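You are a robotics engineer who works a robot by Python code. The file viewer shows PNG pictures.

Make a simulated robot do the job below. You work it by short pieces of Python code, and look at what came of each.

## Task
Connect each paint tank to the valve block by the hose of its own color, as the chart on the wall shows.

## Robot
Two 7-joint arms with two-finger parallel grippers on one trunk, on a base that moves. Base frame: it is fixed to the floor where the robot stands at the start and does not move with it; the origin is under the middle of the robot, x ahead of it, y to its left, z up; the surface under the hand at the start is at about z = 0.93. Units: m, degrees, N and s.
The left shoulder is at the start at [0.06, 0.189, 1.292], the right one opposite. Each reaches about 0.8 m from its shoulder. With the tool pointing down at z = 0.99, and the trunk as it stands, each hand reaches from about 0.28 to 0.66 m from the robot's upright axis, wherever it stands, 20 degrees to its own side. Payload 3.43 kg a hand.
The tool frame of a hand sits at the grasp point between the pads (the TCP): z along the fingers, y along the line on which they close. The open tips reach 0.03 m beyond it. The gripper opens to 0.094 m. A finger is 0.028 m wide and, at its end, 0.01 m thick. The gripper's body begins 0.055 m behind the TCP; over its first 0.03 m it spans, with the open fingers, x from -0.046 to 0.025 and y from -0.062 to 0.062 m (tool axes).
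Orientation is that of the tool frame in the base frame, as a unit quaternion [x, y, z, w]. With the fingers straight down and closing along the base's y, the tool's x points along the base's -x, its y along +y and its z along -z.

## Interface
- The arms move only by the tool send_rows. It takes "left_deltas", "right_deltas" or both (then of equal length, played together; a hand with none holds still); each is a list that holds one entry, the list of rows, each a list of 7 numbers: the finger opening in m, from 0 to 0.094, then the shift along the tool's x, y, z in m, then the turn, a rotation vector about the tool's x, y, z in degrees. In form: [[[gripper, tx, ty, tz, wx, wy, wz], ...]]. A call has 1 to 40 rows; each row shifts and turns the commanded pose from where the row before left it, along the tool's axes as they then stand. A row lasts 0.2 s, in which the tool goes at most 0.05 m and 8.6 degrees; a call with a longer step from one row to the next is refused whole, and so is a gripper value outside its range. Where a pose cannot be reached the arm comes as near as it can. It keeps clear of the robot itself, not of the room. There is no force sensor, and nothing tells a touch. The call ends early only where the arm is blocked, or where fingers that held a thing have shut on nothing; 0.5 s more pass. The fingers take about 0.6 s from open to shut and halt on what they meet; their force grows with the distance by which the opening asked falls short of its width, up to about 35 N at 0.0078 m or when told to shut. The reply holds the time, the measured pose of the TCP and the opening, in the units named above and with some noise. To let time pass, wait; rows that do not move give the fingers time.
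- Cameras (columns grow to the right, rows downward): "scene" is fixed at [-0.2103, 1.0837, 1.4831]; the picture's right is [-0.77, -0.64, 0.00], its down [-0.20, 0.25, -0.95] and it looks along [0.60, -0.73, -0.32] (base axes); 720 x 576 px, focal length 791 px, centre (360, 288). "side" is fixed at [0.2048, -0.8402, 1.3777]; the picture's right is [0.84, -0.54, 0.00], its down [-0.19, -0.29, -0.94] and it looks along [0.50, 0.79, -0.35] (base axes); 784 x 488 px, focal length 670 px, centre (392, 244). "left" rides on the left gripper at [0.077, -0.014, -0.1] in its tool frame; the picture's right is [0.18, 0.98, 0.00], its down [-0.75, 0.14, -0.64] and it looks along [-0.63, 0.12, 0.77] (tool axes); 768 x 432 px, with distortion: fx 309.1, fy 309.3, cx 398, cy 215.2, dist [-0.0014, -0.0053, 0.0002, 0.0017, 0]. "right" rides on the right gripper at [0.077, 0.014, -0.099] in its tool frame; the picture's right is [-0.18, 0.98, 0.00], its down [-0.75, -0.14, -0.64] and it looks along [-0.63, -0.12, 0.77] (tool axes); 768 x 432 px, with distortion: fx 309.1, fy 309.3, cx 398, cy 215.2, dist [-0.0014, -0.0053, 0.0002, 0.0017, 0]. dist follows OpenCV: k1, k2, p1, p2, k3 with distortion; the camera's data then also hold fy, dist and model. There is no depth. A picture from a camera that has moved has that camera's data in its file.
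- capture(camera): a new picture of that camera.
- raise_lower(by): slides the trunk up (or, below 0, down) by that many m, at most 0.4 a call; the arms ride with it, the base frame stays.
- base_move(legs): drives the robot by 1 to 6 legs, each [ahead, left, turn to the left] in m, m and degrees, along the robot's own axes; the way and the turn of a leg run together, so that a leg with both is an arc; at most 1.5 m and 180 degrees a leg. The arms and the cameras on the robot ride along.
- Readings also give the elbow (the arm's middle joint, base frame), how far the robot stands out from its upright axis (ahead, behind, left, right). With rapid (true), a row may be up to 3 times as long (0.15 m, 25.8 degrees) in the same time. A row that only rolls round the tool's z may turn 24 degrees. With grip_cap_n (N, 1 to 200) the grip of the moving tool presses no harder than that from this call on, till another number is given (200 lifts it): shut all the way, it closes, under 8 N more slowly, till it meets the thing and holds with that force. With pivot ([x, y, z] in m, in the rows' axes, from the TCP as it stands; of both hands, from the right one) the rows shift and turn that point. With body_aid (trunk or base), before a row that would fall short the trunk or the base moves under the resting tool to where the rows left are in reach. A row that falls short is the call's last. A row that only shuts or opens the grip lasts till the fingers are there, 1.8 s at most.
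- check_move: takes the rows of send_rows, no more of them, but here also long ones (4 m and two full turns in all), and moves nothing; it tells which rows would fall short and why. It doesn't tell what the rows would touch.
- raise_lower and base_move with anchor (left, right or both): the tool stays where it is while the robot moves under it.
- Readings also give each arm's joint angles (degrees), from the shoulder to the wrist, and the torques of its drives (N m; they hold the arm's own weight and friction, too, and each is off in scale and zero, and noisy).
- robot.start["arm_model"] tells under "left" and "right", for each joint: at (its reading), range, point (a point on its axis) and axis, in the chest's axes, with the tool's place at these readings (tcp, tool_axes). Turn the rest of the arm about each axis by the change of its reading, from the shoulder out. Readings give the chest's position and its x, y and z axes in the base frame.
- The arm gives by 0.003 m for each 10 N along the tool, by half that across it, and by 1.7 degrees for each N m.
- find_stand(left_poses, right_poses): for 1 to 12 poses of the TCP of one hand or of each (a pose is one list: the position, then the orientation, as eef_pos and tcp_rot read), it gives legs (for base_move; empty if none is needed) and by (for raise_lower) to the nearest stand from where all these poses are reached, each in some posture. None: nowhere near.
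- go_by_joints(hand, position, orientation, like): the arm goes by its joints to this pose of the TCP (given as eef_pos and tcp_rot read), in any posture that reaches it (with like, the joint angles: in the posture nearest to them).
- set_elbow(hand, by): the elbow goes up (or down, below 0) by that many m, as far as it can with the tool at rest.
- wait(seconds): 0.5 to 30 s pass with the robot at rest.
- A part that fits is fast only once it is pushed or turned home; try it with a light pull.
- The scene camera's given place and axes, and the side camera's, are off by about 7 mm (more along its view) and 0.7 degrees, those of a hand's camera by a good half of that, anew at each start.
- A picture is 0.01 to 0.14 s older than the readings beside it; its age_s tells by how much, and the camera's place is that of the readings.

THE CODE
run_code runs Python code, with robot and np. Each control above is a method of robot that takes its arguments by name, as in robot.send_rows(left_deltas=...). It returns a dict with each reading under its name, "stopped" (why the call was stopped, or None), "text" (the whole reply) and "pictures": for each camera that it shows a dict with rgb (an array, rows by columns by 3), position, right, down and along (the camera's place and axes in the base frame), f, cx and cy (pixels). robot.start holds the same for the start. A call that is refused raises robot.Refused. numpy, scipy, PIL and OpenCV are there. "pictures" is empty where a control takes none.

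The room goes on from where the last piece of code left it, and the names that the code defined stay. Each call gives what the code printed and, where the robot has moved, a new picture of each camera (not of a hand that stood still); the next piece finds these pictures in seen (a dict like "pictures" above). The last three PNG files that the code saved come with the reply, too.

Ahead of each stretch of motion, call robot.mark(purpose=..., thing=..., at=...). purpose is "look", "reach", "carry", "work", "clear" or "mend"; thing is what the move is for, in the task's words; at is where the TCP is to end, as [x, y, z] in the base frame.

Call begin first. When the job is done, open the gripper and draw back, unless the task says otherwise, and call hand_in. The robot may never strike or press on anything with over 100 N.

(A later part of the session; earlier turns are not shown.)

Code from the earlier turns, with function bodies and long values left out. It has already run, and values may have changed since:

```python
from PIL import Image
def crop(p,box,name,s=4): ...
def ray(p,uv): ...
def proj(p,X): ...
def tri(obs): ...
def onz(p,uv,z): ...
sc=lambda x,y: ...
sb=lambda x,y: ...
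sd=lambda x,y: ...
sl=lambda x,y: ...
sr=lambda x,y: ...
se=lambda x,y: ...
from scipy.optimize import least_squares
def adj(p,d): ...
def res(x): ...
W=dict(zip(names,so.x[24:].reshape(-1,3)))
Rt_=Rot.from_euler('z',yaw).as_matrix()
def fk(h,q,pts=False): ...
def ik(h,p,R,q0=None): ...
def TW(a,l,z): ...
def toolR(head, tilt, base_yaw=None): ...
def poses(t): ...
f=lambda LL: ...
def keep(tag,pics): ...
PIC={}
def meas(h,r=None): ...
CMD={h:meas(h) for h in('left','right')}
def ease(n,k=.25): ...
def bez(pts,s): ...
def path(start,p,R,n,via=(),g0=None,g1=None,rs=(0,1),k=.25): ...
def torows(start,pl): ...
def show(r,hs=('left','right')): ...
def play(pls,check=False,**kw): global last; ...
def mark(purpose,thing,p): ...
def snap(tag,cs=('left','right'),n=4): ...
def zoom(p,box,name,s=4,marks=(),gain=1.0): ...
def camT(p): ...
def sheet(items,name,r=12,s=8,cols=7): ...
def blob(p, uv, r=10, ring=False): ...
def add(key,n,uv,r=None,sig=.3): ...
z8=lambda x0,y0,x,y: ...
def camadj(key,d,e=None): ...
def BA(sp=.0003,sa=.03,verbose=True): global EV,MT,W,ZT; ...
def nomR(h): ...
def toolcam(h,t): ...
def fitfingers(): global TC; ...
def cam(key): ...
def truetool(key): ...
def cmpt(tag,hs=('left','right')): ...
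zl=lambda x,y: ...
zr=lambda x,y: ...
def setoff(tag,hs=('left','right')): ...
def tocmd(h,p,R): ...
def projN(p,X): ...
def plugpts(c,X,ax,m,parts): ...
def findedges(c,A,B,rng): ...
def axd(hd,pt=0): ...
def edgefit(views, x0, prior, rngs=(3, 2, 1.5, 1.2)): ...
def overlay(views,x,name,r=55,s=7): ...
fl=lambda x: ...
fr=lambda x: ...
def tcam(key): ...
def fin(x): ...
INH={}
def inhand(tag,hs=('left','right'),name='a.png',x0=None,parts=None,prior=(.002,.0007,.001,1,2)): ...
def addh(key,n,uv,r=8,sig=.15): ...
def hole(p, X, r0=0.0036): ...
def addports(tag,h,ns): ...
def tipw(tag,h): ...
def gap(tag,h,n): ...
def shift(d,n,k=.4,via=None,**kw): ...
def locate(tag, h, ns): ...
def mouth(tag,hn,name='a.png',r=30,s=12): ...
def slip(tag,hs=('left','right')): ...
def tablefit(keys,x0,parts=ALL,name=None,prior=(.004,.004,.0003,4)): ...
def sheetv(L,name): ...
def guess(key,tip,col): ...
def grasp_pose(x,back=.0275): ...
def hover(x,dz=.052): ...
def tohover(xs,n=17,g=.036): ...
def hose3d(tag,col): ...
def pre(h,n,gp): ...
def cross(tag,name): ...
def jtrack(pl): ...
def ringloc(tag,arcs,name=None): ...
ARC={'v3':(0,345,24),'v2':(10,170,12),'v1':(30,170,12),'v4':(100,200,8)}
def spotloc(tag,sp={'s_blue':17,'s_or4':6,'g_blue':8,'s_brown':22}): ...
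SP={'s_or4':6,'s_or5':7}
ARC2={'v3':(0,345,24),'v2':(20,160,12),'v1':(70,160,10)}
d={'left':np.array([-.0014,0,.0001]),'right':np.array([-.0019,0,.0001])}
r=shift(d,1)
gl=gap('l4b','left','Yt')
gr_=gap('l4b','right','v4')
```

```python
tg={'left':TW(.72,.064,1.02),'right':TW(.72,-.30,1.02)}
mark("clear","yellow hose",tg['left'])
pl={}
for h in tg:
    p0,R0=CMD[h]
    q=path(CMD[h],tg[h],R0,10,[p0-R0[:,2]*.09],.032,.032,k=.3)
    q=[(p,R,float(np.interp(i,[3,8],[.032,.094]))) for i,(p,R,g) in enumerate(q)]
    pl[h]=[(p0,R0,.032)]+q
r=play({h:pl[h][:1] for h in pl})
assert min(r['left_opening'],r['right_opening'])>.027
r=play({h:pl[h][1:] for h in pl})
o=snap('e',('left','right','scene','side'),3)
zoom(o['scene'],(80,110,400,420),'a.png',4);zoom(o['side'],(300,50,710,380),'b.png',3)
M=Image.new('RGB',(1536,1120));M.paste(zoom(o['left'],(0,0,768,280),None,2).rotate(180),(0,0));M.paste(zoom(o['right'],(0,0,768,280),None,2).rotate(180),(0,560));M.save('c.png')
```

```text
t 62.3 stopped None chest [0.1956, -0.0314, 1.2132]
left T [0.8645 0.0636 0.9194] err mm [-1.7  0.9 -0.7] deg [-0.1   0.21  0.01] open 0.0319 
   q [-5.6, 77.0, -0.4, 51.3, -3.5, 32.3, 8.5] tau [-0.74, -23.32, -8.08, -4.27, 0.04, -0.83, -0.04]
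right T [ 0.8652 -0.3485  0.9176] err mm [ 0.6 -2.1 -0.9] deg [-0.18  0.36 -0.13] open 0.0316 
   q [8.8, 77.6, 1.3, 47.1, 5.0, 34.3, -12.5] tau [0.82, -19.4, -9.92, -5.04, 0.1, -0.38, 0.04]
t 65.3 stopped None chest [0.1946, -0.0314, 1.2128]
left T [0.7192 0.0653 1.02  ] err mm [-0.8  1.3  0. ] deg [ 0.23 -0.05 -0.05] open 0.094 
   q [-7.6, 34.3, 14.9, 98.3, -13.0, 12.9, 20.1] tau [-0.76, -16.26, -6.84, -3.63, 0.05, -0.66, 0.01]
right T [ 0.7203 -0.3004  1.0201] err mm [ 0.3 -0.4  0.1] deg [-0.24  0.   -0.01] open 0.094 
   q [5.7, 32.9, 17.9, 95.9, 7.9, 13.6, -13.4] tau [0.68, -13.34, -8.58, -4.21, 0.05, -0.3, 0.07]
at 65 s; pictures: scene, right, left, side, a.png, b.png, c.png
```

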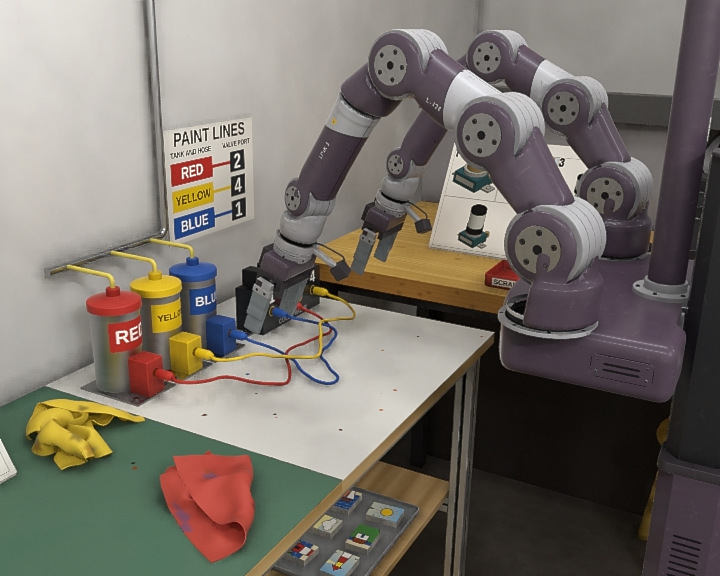

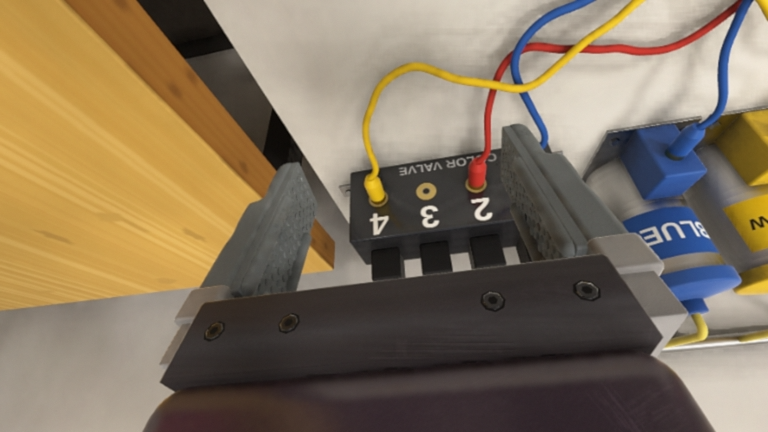

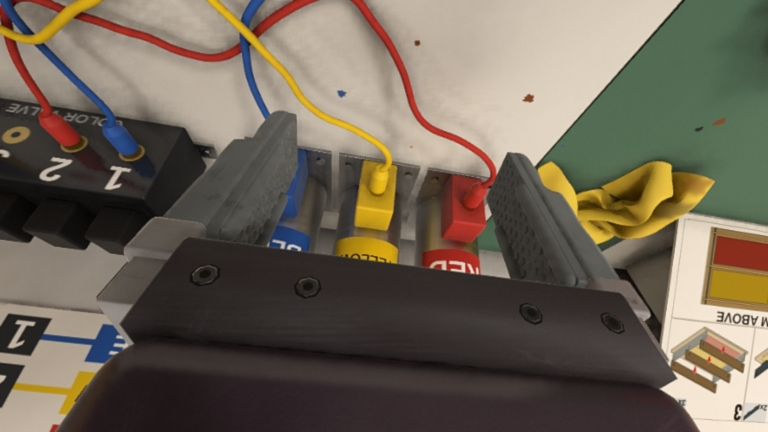

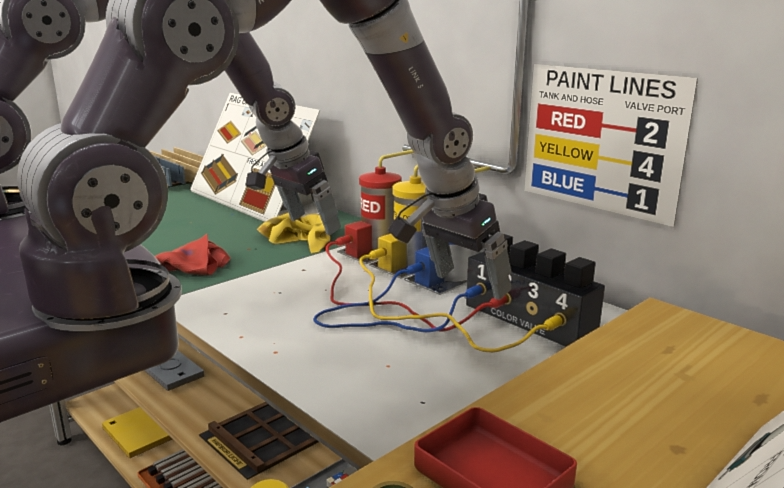

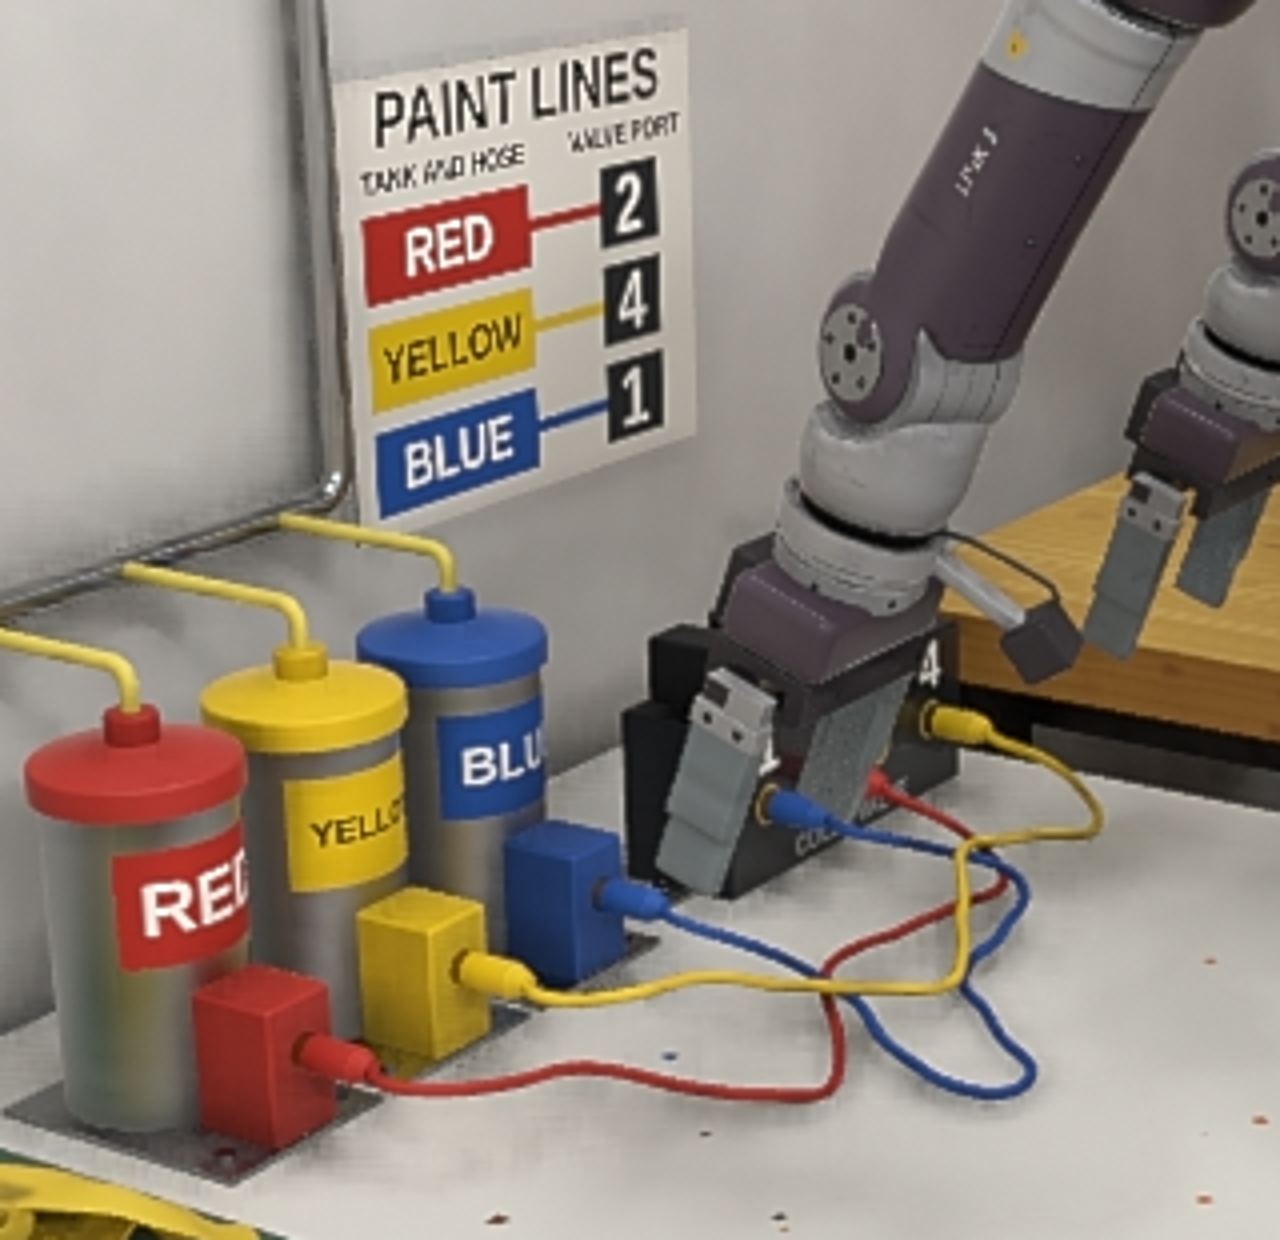

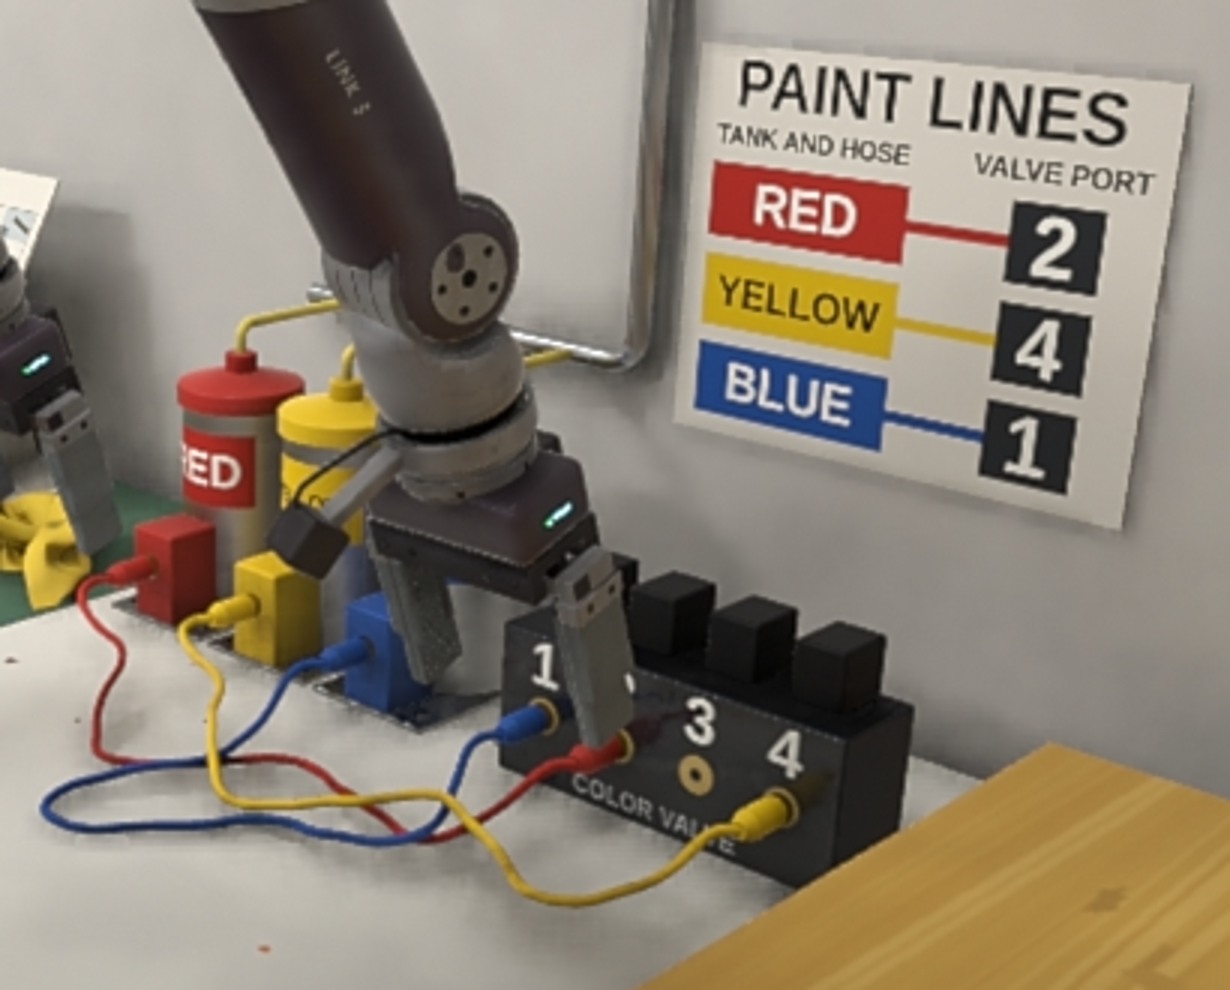

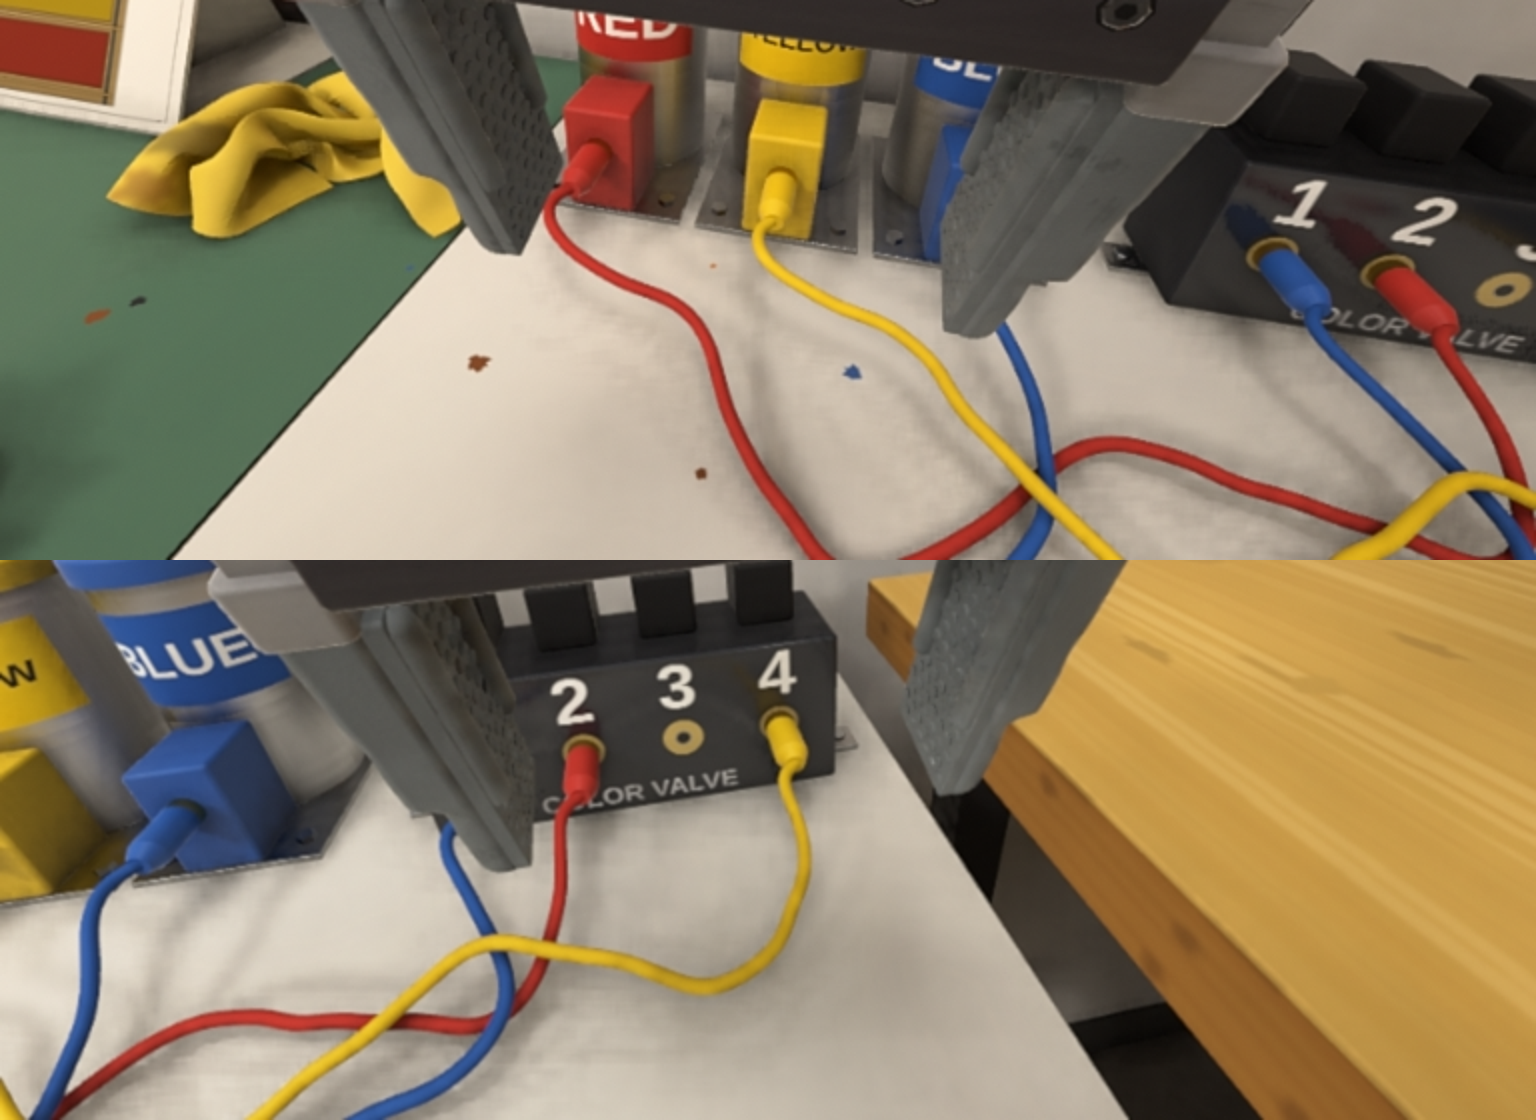

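Request:
hand_in()

```text
Handed in.
```

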